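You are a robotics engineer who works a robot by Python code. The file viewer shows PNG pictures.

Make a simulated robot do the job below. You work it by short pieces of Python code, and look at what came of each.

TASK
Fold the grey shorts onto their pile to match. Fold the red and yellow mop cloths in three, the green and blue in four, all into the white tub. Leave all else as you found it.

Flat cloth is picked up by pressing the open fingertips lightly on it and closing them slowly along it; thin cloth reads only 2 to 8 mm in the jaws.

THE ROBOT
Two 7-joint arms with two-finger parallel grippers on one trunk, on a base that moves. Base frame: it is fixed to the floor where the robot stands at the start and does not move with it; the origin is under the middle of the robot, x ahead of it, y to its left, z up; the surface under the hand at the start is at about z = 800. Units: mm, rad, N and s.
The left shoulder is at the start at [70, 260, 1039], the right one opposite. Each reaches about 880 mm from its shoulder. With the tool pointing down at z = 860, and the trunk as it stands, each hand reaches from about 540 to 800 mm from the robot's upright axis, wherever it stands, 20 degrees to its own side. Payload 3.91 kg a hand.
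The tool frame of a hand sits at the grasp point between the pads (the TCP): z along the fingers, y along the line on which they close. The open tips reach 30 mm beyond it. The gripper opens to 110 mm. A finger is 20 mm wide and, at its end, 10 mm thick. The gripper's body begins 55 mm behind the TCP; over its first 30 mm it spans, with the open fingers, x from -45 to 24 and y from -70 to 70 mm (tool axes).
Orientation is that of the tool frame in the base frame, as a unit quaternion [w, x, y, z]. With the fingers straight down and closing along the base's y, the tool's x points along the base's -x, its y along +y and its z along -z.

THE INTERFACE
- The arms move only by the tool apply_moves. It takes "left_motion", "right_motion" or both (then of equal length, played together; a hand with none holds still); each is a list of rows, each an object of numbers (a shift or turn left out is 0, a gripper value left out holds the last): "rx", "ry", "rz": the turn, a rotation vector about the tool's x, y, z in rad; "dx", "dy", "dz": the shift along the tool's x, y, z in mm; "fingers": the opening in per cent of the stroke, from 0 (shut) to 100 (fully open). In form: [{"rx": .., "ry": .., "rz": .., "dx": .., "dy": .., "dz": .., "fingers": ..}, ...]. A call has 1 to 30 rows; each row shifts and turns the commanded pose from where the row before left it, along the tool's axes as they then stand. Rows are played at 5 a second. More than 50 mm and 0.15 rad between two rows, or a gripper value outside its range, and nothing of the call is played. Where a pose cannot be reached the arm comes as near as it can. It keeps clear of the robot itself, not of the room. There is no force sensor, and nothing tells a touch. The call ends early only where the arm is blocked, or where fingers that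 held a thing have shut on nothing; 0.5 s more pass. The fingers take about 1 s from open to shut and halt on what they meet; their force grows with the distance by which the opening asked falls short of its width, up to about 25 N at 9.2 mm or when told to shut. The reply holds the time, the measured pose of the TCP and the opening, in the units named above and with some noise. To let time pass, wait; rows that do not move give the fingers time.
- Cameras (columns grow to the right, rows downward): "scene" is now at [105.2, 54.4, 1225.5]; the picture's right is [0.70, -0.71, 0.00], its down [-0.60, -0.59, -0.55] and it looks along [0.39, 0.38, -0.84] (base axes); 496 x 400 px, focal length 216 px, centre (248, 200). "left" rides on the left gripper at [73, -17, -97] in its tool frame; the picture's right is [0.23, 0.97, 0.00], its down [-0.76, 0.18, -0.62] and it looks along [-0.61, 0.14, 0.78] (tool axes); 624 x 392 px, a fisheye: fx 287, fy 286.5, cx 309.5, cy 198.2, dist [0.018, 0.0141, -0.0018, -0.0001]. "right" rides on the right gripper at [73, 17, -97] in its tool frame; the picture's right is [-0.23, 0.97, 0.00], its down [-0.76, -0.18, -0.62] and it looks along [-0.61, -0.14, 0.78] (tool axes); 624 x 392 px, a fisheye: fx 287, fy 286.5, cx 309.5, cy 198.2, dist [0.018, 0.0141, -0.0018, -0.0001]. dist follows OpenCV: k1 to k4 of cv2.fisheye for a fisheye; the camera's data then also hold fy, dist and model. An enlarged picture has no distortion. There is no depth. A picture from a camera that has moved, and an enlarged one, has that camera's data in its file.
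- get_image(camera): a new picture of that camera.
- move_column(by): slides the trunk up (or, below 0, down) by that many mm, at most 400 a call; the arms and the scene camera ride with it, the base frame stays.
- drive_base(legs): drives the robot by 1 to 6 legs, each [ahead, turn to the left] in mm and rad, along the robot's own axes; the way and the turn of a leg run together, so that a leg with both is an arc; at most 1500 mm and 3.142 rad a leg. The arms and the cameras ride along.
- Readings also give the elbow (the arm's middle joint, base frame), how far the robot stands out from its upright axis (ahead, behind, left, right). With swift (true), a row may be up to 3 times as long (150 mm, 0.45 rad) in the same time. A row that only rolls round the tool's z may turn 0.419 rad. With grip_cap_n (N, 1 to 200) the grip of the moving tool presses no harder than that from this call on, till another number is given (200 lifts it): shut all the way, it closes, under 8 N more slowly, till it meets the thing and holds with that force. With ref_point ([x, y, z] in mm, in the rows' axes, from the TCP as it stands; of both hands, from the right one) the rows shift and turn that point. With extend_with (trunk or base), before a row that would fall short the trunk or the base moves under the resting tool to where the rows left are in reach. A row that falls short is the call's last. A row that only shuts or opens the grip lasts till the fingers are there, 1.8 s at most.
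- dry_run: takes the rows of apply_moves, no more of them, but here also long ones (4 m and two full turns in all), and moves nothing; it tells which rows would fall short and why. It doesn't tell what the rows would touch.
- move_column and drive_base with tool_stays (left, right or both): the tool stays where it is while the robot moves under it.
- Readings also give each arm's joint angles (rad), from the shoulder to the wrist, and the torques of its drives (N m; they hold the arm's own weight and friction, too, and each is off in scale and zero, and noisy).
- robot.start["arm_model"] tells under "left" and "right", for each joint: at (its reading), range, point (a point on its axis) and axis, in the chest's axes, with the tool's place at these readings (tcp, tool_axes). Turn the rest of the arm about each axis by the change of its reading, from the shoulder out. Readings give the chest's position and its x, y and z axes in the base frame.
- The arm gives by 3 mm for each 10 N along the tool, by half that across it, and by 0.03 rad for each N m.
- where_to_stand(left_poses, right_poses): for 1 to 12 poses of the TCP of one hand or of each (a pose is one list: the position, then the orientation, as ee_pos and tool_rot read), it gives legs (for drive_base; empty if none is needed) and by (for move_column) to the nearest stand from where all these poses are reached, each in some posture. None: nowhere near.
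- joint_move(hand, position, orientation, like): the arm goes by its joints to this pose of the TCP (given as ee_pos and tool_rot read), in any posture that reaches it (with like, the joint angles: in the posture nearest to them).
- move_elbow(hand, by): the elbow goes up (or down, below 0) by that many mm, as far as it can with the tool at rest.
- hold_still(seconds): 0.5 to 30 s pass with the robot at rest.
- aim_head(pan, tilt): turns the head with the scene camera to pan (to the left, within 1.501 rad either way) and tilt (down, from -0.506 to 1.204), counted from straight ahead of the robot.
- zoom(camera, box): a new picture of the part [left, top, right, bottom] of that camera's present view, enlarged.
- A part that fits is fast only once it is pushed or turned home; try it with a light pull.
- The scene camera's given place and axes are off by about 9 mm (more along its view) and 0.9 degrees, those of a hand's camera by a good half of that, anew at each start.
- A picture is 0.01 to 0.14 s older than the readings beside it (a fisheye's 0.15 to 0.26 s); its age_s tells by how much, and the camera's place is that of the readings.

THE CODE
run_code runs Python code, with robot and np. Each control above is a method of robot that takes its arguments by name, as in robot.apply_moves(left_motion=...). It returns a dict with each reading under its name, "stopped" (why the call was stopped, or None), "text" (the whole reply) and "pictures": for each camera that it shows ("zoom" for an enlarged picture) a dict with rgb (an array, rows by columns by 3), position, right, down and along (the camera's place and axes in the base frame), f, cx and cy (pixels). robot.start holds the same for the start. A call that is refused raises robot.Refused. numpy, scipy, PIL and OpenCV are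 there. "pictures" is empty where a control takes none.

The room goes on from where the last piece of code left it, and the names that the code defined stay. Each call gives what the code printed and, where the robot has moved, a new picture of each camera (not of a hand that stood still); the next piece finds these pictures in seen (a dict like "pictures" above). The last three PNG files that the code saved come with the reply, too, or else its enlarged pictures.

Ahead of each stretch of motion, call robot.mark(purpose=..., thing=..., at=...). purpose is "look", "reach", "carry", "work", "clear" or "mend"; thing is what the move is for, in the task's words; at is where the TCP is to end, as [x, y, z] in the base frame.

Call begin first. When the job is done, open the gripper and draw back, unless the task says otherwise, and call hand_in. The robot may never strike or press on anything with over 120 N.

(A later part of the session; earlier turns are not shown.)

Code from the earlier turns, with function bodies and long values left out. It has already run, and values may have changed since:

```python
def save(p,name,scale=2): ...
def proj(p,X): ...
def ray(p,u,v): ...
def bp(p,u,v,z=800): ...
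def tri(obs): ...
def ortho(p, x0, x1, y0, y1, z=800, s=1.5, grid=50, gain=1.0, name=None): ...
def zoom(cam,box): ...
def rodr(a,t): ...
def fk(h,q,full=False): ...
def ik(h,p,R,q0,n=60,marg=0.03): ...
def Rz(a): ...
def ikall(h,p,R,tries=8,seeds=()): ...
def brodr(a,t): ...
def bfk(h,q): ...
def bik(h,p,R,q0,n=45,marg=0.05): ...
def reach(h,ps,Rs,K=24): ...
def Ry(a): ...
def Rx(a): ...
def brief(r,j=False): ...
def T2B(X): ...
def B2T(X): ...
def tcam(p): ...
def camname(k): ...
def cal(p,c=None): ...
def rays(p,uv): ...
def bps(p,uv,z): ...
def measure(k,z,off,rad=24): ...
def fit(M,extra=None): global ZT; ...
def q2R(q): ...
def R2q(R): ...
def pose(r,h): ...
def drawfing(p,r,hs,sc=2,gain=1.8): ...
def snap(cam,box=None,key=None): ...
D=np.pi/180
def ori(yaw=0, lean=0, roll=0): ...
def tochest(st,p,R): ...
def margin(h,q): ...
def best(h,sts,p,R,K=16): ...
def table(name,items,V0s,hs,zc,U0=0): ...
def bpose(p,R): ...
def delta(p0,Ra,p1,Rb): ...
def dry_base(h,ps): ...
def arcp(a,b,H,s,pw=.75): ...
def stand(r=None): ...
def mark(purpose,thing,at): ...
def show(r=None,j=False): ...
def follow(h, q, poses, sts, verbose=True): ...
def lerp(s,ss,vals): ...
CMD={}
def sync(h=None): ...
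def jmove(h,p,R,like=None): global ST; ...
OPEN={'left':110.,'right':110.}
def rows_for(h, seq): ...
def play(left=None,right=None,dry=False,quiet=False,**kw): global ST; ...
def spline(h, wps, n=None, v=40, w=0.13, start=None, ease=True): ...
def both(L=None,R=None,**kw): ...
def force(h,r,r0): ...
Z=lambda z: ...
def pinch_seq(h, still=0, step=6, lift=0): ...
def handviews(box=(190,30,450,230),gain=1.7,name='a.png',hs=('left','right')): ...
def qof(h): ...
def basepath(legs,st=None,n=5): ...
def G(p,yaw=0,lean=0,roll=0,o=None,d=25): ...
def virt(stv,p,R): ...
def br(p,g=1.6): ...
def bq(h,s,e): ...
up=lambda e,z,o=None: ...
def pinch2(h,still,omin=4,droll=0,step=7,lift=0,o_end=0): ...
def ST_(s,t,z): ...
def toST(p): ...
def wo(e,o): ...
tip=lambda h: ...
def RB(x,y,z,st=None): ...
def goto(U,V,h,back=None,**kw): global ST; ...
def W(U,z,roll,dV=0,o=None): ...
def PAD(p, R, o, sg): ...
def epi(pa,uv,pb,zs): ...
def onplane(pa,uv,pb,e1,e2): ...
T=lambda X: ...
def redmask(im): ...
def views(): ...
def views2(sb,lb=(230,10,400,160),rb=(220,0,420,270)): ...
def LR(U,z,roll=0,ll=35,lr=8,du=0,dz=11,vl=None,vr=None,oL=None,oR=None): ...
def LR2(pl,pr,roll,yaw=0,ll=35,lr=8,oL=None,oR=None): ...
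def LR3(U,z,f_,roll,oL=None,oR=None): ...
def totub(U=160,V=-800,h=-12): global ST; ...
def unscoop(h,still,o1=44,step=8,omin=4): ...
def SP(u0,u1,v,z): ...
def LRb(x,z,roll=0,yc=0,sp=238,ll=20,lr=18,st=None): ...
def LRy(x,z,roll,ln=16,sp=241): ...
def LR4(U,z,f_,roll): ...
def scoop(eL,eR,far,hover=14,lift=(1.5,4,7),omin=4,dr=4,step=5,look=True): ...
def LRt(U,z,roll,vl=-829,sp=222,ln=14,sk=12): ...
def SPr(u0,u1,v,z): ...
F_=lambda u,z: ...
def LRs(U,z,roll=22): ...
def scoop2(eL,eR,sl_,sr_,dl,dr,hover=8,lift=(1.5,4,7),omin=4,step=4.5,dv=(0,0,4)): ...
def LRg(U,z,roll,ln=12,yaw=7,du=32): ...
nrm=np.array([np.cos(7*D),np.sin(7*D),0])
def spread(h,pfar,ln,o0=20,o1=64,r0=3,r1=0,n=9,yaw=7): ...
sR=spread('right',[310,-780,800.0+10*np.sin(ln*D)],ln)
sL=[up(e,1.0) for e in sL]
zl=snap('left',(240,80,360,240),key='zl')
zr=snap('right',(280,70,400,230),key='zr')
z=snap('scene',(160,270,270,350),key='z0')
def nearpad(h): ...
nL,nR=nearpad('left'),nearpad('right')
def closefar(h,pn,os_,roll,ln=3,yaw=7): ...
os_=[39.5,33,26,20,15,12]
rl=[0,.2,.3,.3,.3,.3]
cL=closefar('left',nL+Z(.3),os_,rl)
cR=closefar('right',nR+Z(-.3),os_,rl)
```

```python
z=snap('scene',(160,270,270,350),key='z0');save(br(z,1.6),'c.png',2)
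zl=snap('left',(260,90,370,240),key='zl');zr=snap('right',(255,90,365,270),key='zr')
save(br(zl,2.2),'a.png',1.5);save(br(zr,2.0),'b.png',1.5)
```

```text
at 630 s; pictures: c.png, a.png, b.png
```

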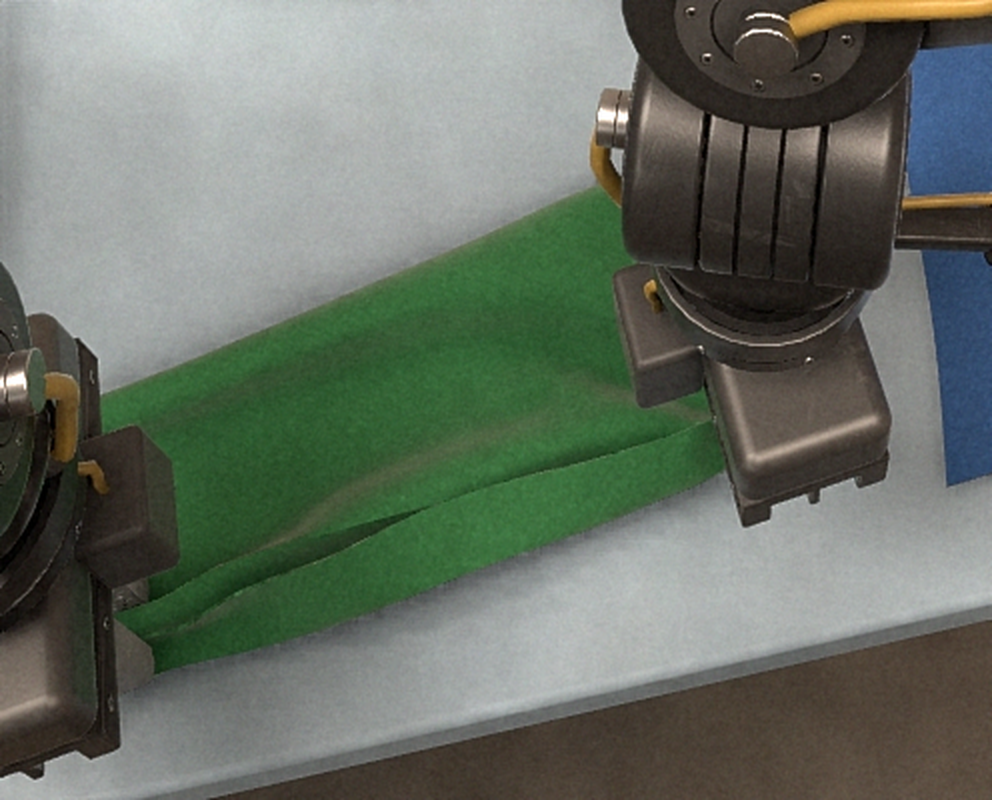

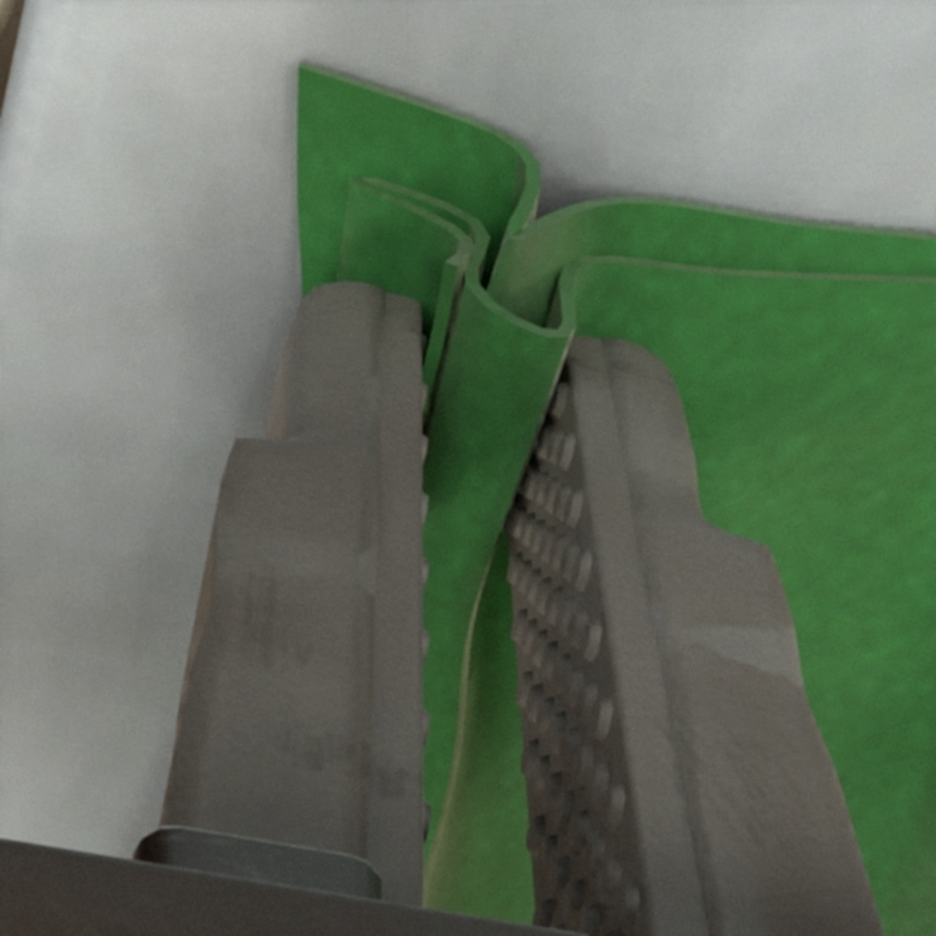

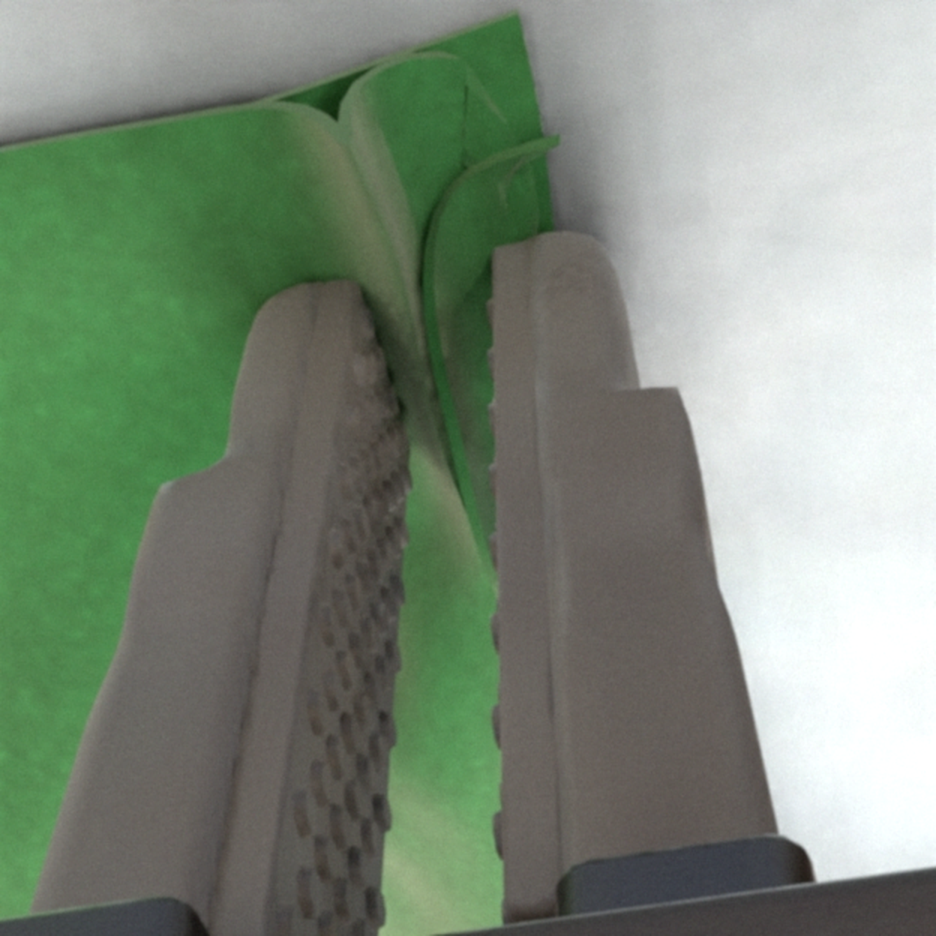

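```python
os_=[18,25,32,39,42];rl=[-.3,-.6,-.8,-.8,-.5]
cL=closefar('left',nL+Z(.3),os_,rl);cR=closefar('right',nR+Z(-.3),os_,rl)
play(left=cL,right=cR,quiet=True);show()
zl=snap('left',(240,80,360,240),key='zl');zr=snap('right',(280,70,400,230),key='zr')
save(np.concatenate([br(zl,2.2),br(zr,2.0)],1),'a.png',1.2)
z=snap('scene',(160,270,270,350),key='z0');save(br(z,1.6),'c.png',2)
```

```text
t 631.6 stopped: None stand [ -96.6 -731.5  -16.3 1341. ]
  left [ 263.5 -562.8  835.2] yaw,lean,roll [-82.7   2.8  -0.8] open 41.0 elbow [ 369. -355. 1207.]
  right [ 290.9 -783.2  833. ] yaw,lean,roll [97.2  3.   0.9] open 42.5 elbow [  245. -1007.  1185.]
at 632 s; pictures: scene, right, left, a.png, c.png
```

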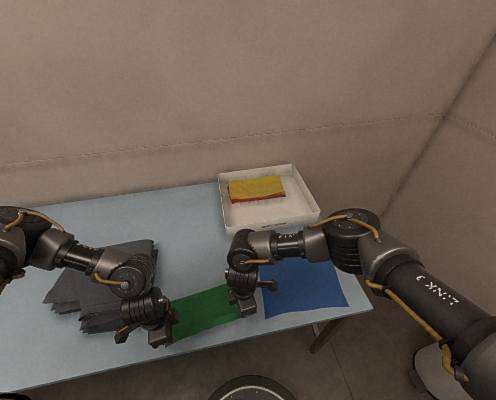

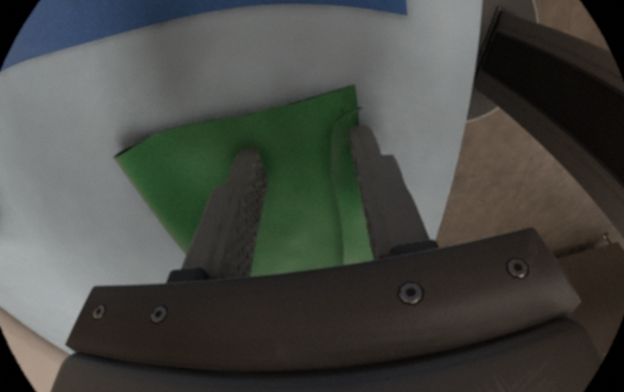

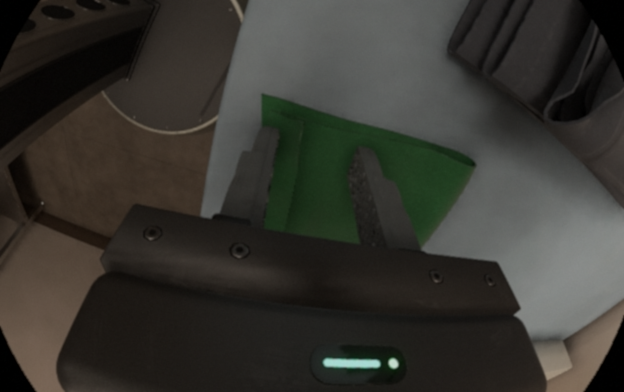

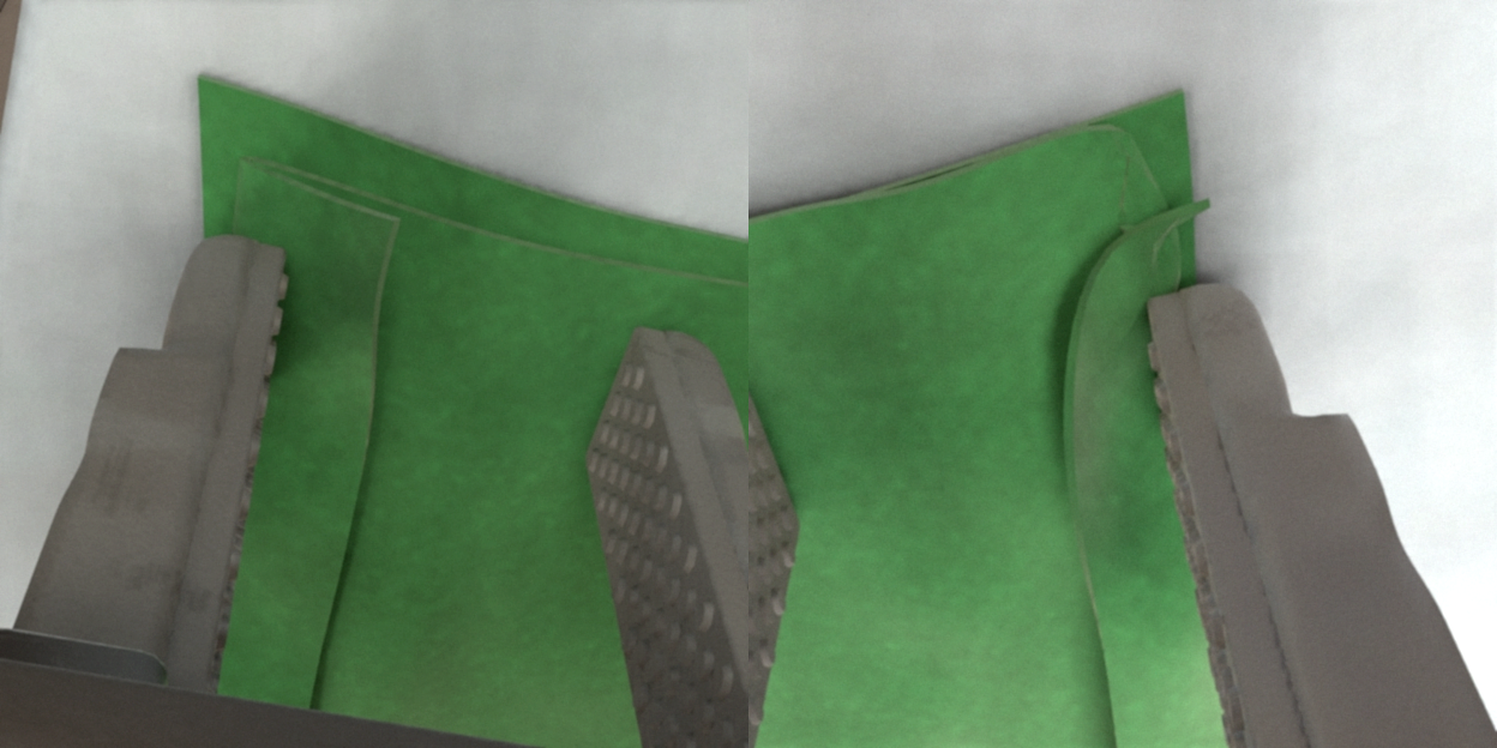

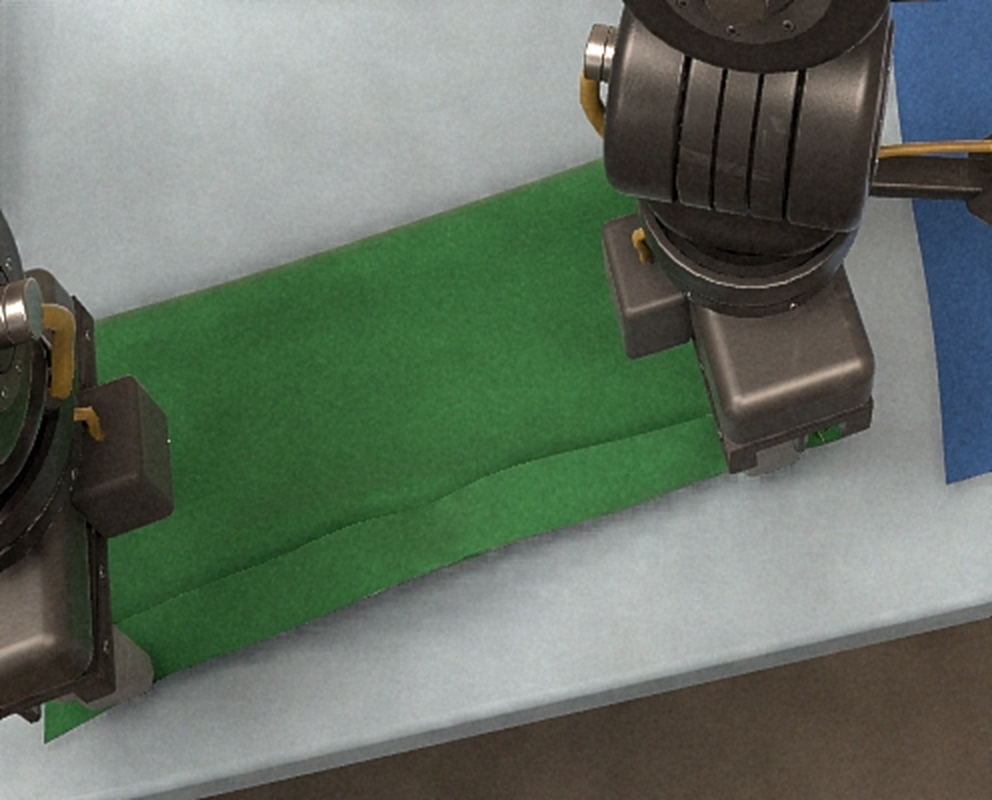

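```python
os_=[42,36,29,23,18,14,11]
rl=[np.arcsin(1.9/(o+3))/D for o in os_];print(np.round(rl,1))
cL=[closefar('left',nL+Z(1.0)-nrm*min(2.5,1.3*(i+1)),[o],[r])[0] for i,(o,r) in enumerate(zip(os_,rl))];cR=closefar('right',nR+Z(0),os_,rl)
play(left=cL,right=cR,quiet=True);show()
zl=snap('left',(260,90,370,240),key='zl');zr=snap('right',(255,90,365,240),key='zr')
save(np.concatenate([br(zl,2.2),br(zr,2.0)],1),'a.png',1.2)
z=snap('scene',(160,270,270,350),key='z0');save(br(z,1.6),'c.png',1.5)
```

```text
[2.4 2.8 3.4 4.2 5.2 6.4 7.8]
t 633.5 stopped: None stand [ -95.6 -731.5  -16.3 1341.5]
  left [ 243.1 -565.7  836.3] yaw,lean,roll [-83.2   2.8   7.8] open 11.8 elbow [ 373. -388. 1188.]
  right [ 272.1 -785.3  834. ] yaw,lean,roll [97.2  2.9 -7.8] open 10.3 elbow [  240. -1027.  1177.]
at 634 s; pictures: scene, right, left, a.png, c.png
```

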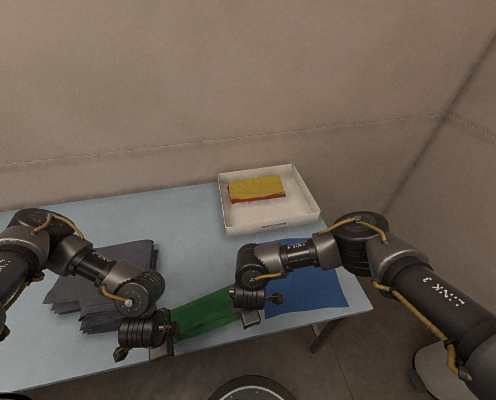

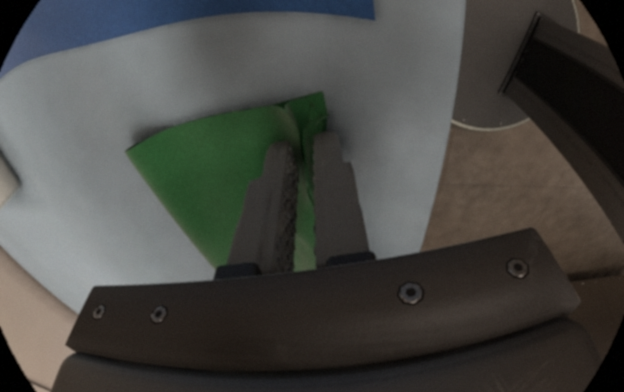

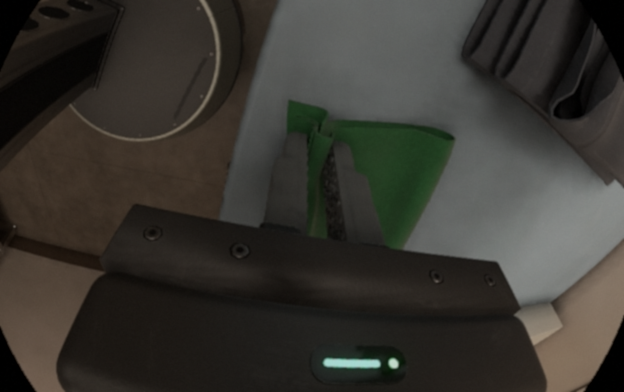

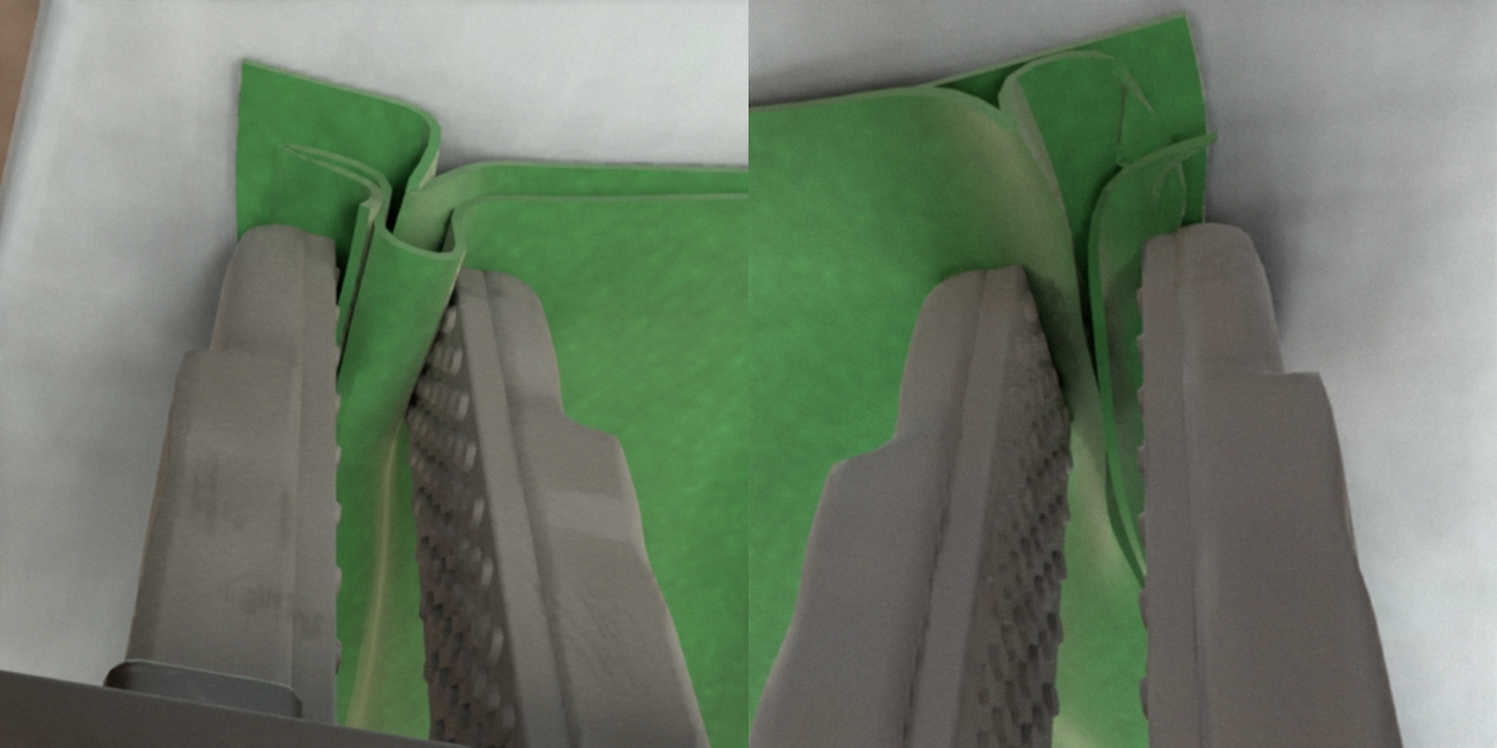

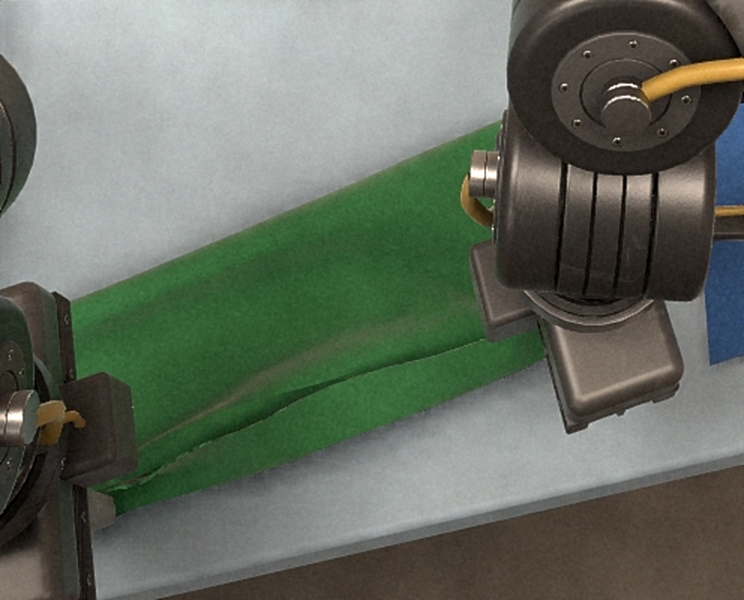

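```python
def rollabout(h,pn,os_,rl,ln=3,yaw=7,rad=4.):
    # keep the near finger's rounded back on the table while rolling
    sg=1 if h=='left' else -1;out=[]
    for o,r in zip(os_,rl):
        dz=5*(np.sin(r*D)-np.sin(7.8*D))
        out.append(PAD(pn+Z(dz),ori(-90*sg+yaw,ln,sg*r),float(o),-sg))
    return out
nL2,nR2=nL+Z(1.0)-nrm*2.5,nR.copy()
for rmax in (20,24,28):
    rl=np.linspace(7.8,rmax,6)[1:];os_=[11,14.5,14.5,14.5,14.5]
    print(rmax);play(left=rollabout('left',nL2,os_,rl),dry=True);play(right=rollabout('right',nR2,os_,rl),dry=True)
```

```text
20
dry: every row is in reach
dry: every row is in reach
24
dry: left hand would fall short: row 5 (row 5: joint 3, 5 at its end (1 is at the shoulder); short by 2.0 mm and 0.052 rad; another posture of the arm reaches the last pose; with extend_with the robot looks for a place from which the rows are in reach)
dry: every row is in reach
28
dry: left hand would fall short: row 4, 5 (row 4: joint 3, 5 at its end (1 is at the shoulder); short by 3.0 mm and 0.052 rad; another posture of the arm reaches the last pose; with extend_with the robot looks for a place from which the rows are in reach)
dry: every row is in reach
at 634 s; pictures: scene
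```

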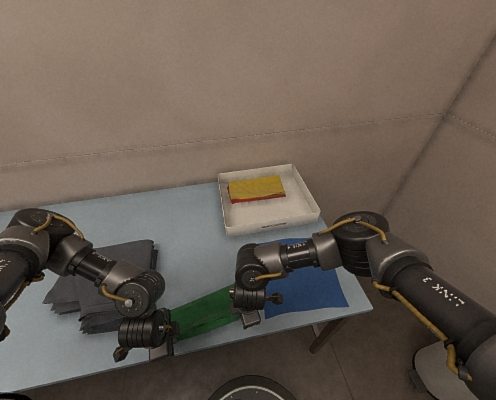

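```python
os_=[11,11,14.5,14.5,14.5]
play(left=rollabout('left',nL2,os_,np.linspace(7.8,20,6)[1:]),right=rollabout('right',nR2,os_,np.linspace(7.8,27,6)[1:]),quiet=True);show()
def hv2():
    zl=snap('left',(260,90,370,240),key='zl');zr=snap('right',(255,90,365,240),key='zr')
    save(np.concatenate([br(zl,2.2),br(zr,2.0)],1),'a.png',1.2)
    z=snap('scene',(160,270,270,350),key='z0');save(br(z,1.6),'c.png',1.5)
hv2()
```

```text
t 635.1 stopped: None stand [ -96.3 -730.8  -16.3 1341.3]
  left [ 237.  -566.3  837.7] yaw,lean,roll [-83.3   2.9  19.6] open 14.4 elbow [ 379. -528. 1163.]
  right [ 263.1 -786.9  834.7] yaw,lean,roll [ 97.1   2.9 -26.9] open 14.2 elbow [  230. -1041.  1159.]
at 635 s; pictures: scene, right, left, a.png, c.png
```

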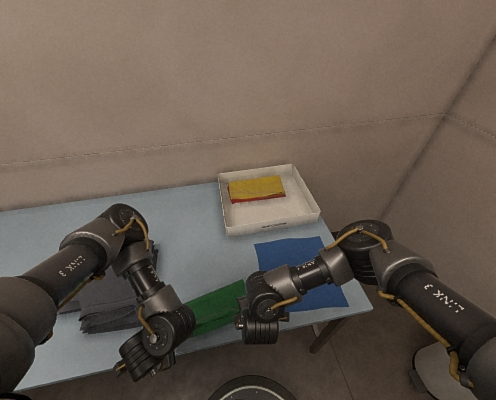

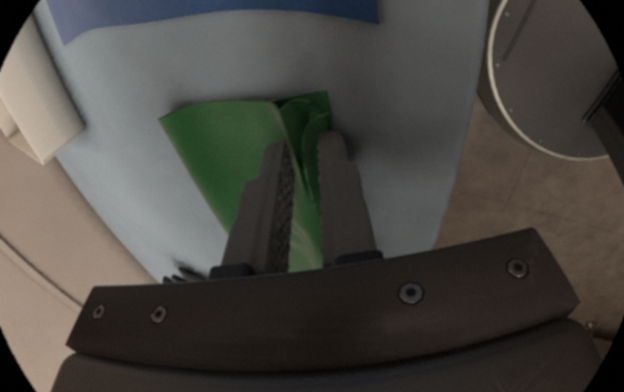

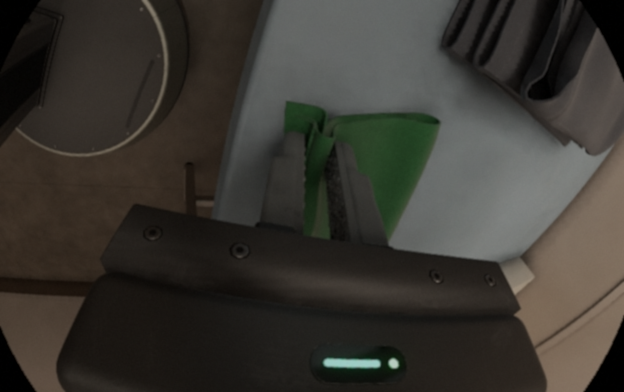

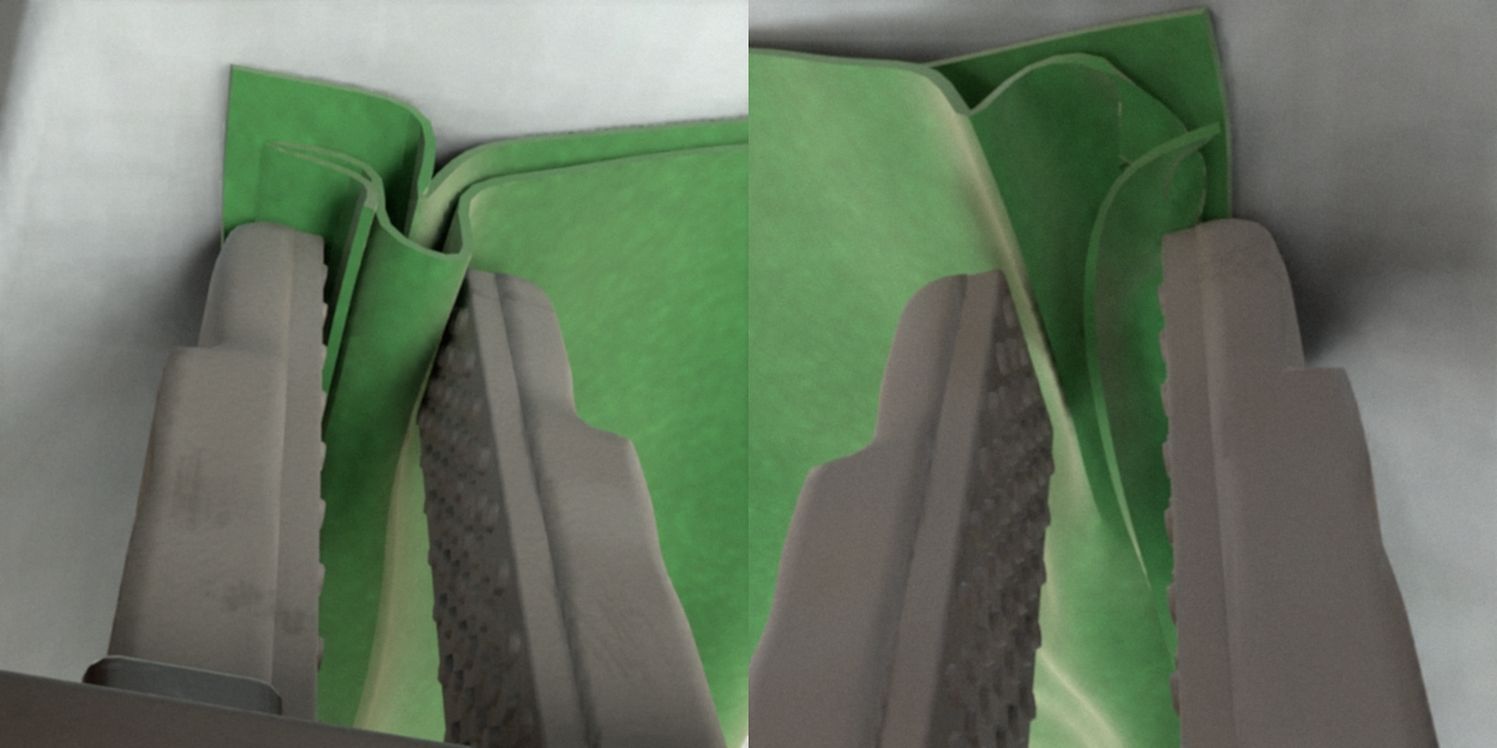

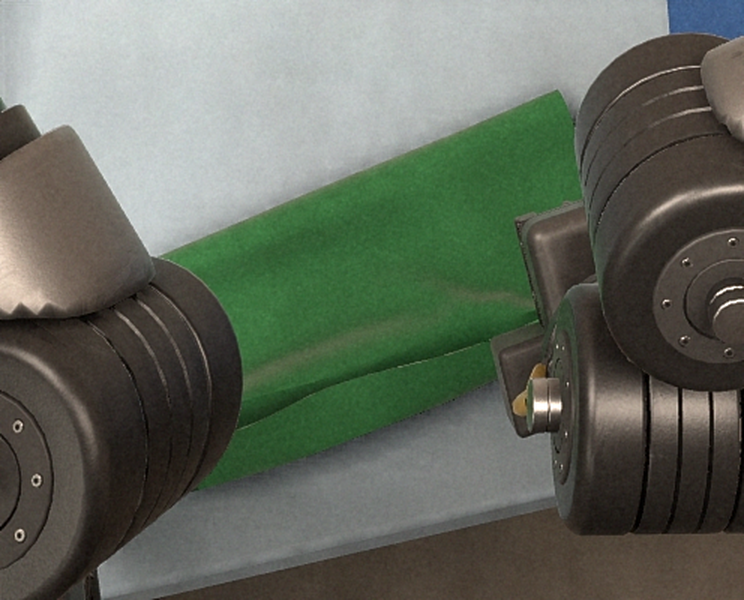

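```python
eR=rollabout('right',nR2,[14.5],[27])[0];pn=eR[0]+30*eR[1][:,2]+14.5/2*eR[1][:,1];R_=eR[1]
sq=[PAD(pn-R_[:,2]*dz,R_,o,1) for dz,o in((3,14.5),(5,11),(6,7),(6,3),(6,0),(6,0))]
play(right=sq,quiet=True);show();hv2()
```

```text
t 637.2 stopped: None stand [ -96.  -731.8  -16.3 1341.3]
  left [ 236.9 -566.4  837.7] yaw,lean,roll [-83.2   2.9  20.1] open 14.2 elbow [ 377. -535. 1161.]
  right [ 254.7 -788.4  835.4] yaw,lean,roll [ 97.1   3.  -27.1] open 2.4 elbow [  227. -1042.  1155.]
at 637 s; pictures: scene, right, a.png, c.png
```

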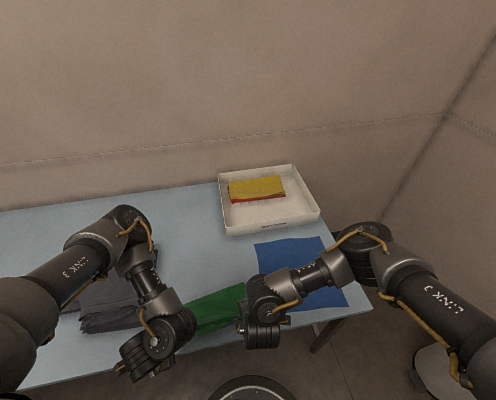

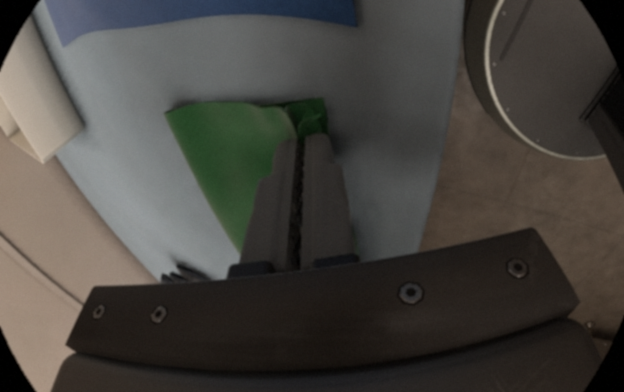

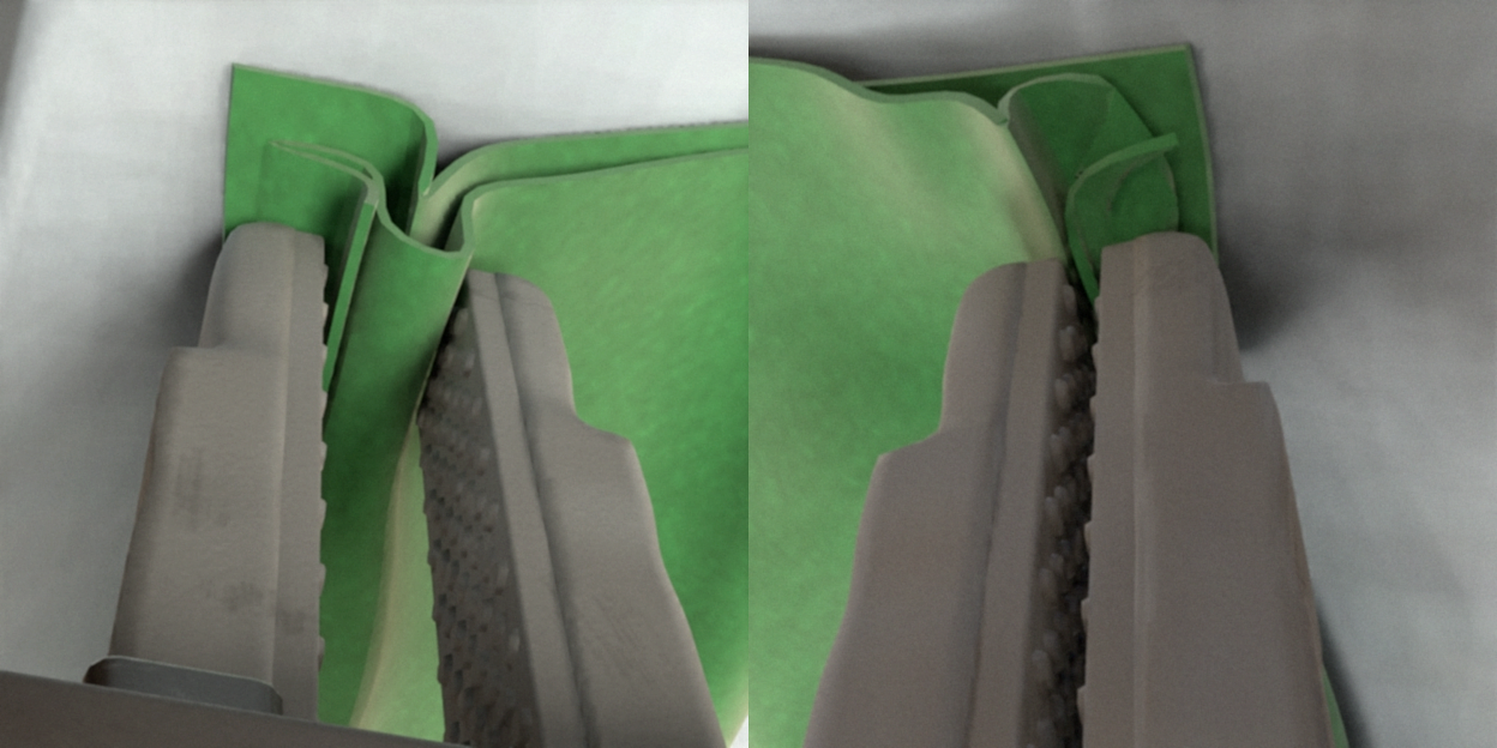

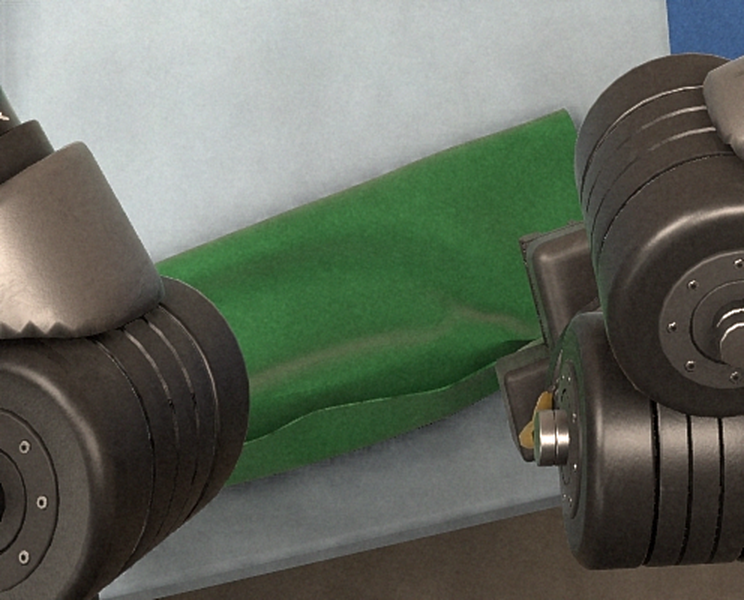

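```python
t0=tip('right');print(t0)
sq=spline('right',[G(t0+Z(12)-nrm*4,97,3,-12,d=30),G(t0+Z(22)-nrm*10,97,3,0,d=30)],v=8,w=.1)
play(right=sq,quiet=True);show();hv2()
```

```text
[ 268.09422979 -785.46175553  808.60390899]
t 639.1 stopped: None stand [ -95.8 -731.8  -16.3 1341.4]
  left [ 236.9 -566.3  837.7] yaw,lean,roll [-83.2   2.9  20. ] open 14.2 elbow [ 377. -535. 1161.]
  right [ 258.6 -787.6  860.3] yaw,lean,roll [97.   3.3 -0. ] open 2.4 elbow [  246. -1028.  1189.]
at 639 s; pictures: scene, right, a.png, c.png
```

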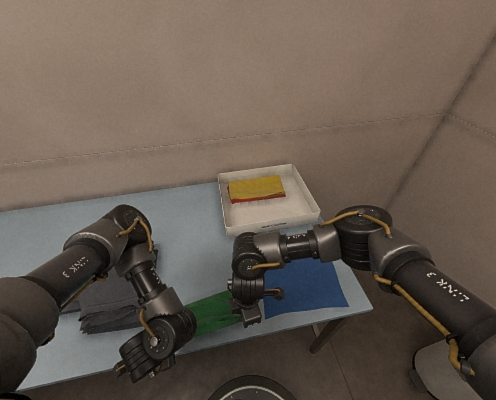

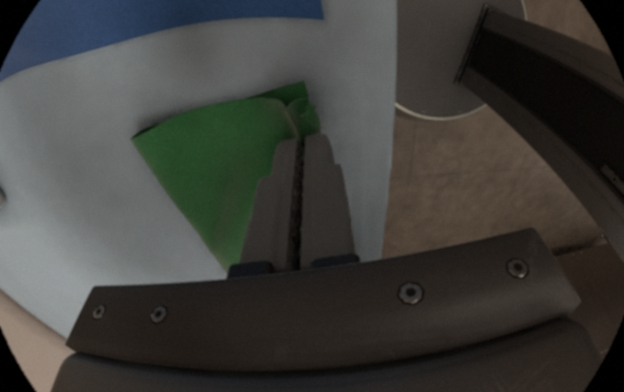

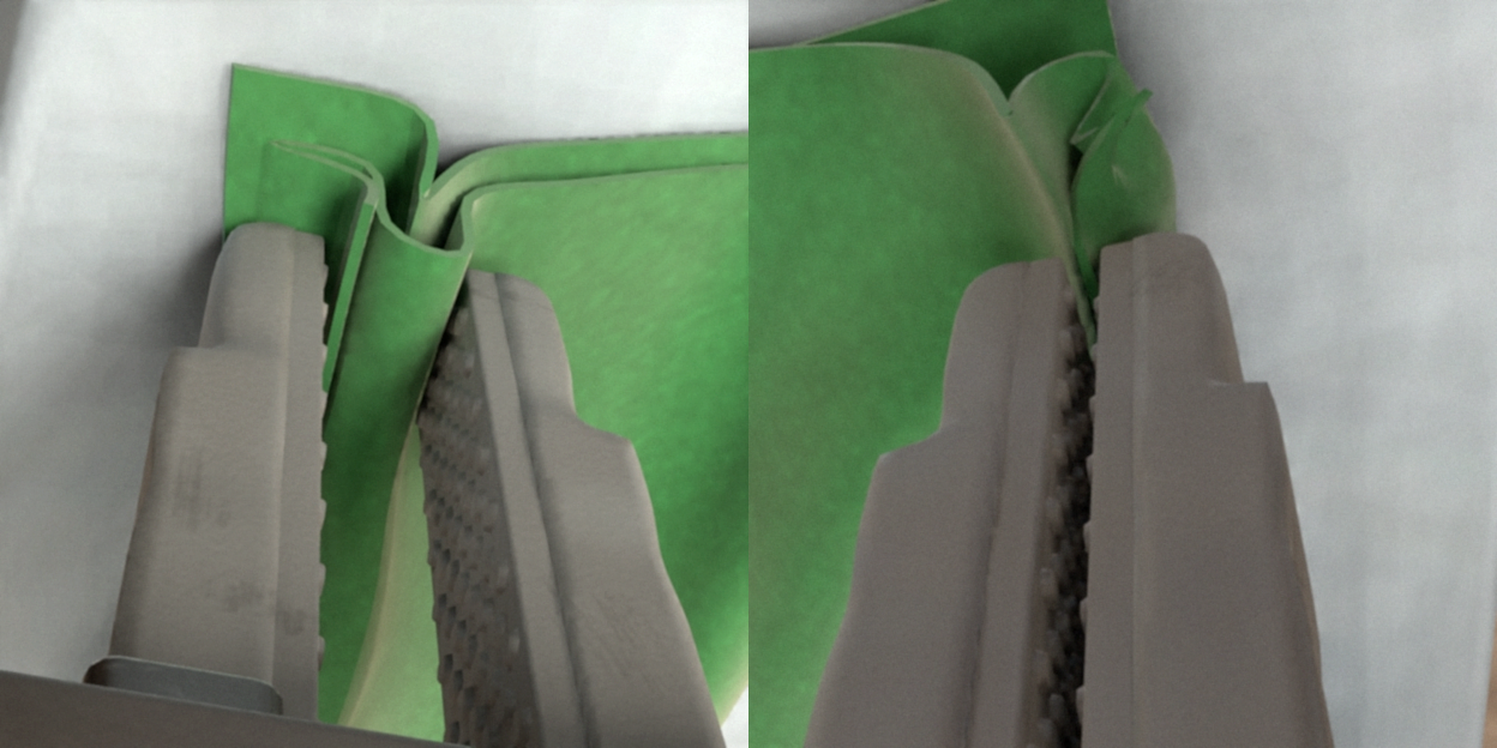

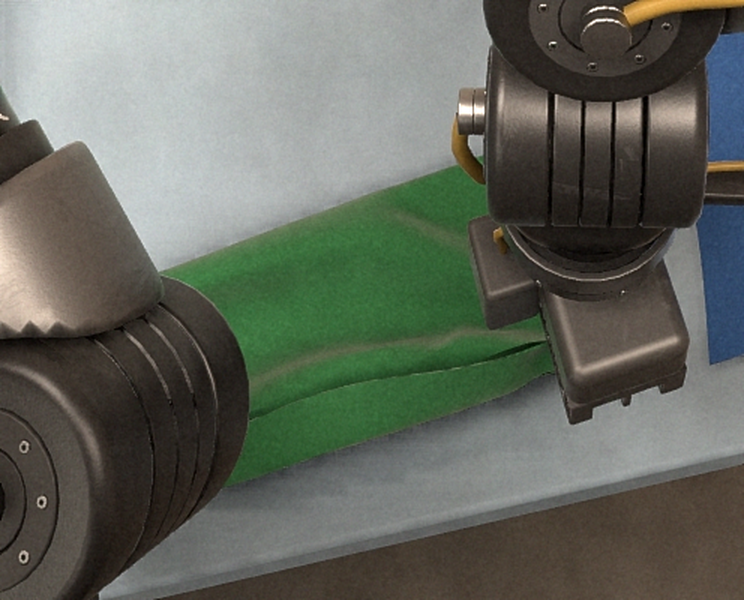

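```python
e0=closefar('right',nR+Z(3)-nrm*1,[2.4],[0])[0]
sq=spline('right',[(e0[0],e0[1],None)],v=7,w=.1)
os_=[12,18,25,32,39,42];rl=[0,-.3,-.6,-.8,-.8,-.5]
cR=sq+[closefar('right',nR+Z(dz)-nrm*1,[o],[r])[0] for o,r,dz in zip(os_,rl,[1.5,.3,0,0,0,0])]
n0=len(sq)
cL=rollabout('left',nL2,[14.5]*n0,np.linspace(20,7.8,n0+1)[1:])+closefar('left',nL2,[18,22,27,33,39,42],[3,0,-.6,-.8,-.8,-.5])
play(left=cL,right=cR,quiet=True);show()
def hv3():
    zl=snap('left',(240,80,360,240),key='zl');zr=snap('right',(280,70,400,230),key='zr')
    save(np.concatenate([br(zl,2.2),br(zr,2.0)],1),'a.png',1.2)
    z=snap('scene',(160,270,270,350),key='z0');save(br(z,1.6),'c.png',1.5)
hv3()
```

```text
t 642.8 stopped: None stand [ -96.6 -731.3  -16.3 1341.9]
  left [ 261.2 -562.9  835.3] yaw,lean,roll [-82.8   2.7  -0.7] open 41.0 elbow [ 368. -356. 1206.]
  right [ 290.3 -783.1  833.7] yaw,lean,roll [97.2  3.1  0.5] open 39.8 elbow [  243. -1010.  1181.]
at 643 s; pictures: scene, right, left, a.png, c.png
```

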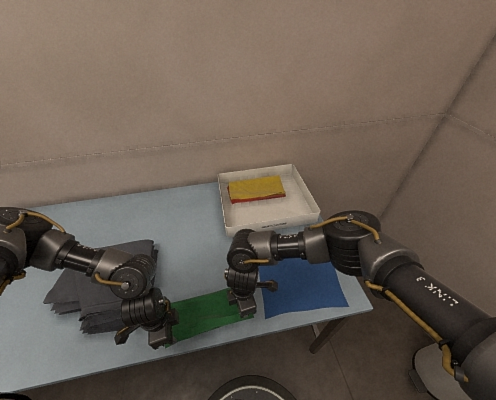

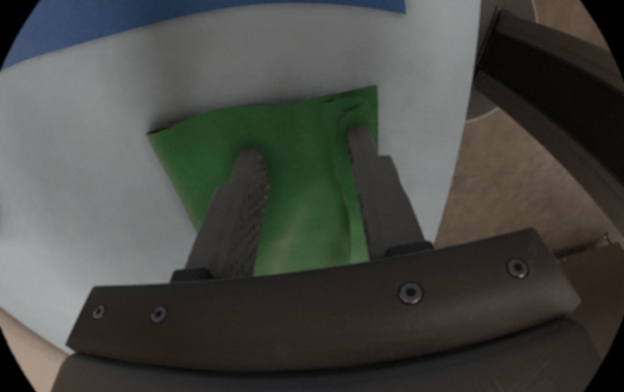

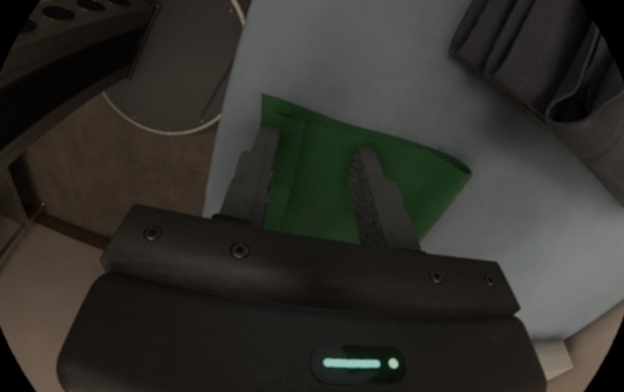

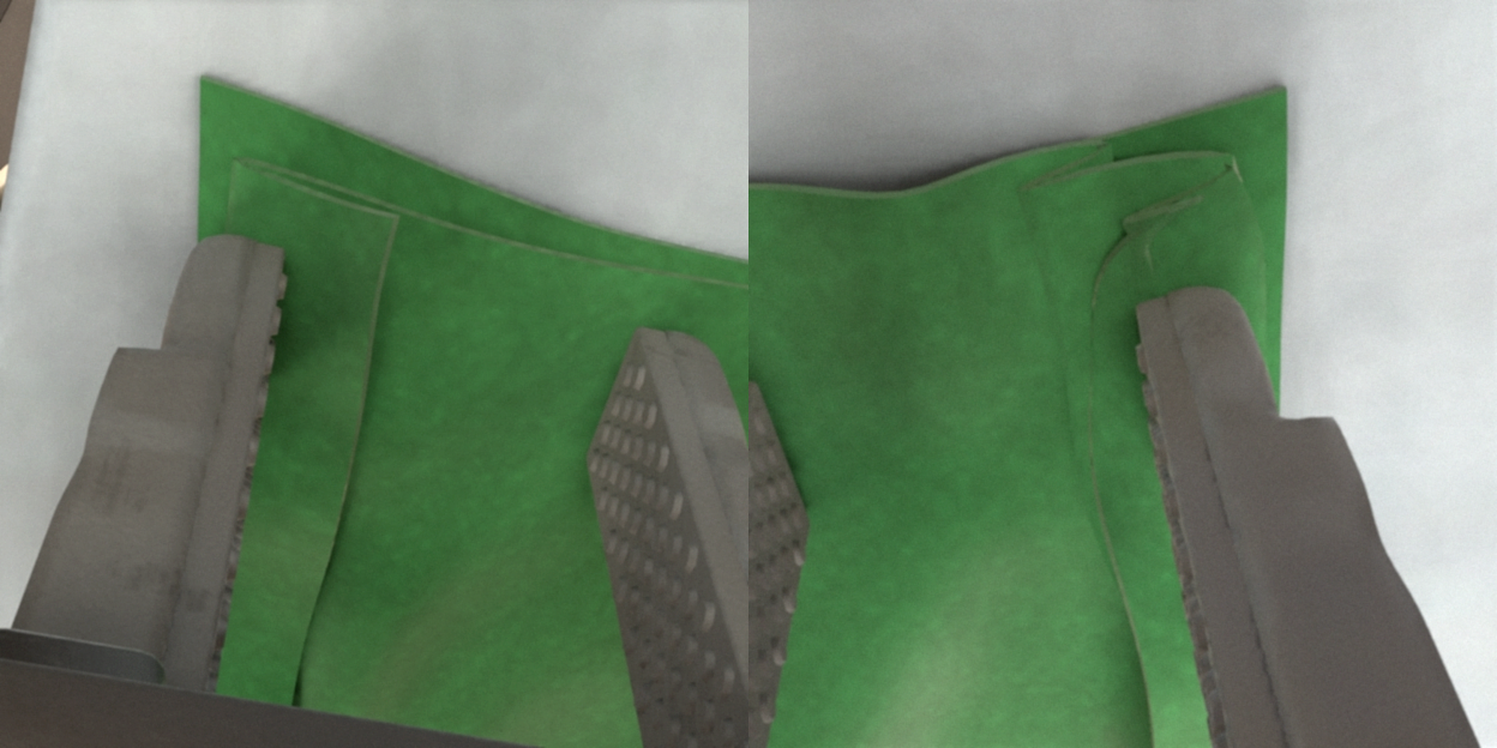

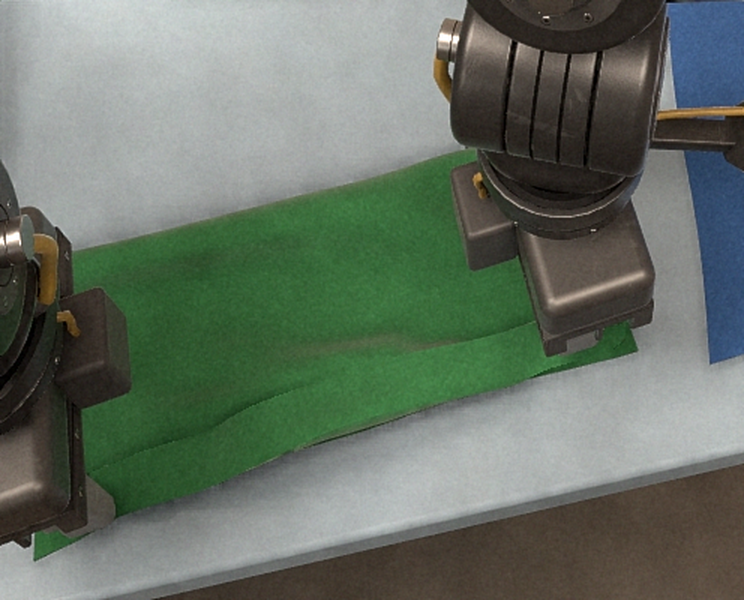

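```python
os_=[42,47,52,57,62,66];rl=[-2.6,-2.6,-2.4,-2.2,-2.0,-1.9]
cR=[closefar('right',nR+Z(.6)-nrm*1,[o],[r])[0] for o,r in zip(os_,rl)]
play(right=cR,quiet=True);show()
zr=snap('right',(230,60,410,220),key='zr');save(br(zr,2.0),'a.png',1.5)
z=snap('scene',(160,270,270,350),key='z0');save(br(z,1.6),'c.png',1.5)
```

```text
t 644.2 stopped: None stand [ -96.6 -731.4  -16.3 1341.9]
  left [ 261.4 -563.   835.3] yaw,lean,roll [-82.8   2.7  -0.7] open 41.0 elbow [ 368. -356. 1206.]
  right [ 303.4 -781.5  833.3] yaw,lean,roll [97.2  3.1  1.8] open 65.8 elbow [  244. -1001.  1184.]
at 644 s; pictures: scene, right, a.png, c.png
```

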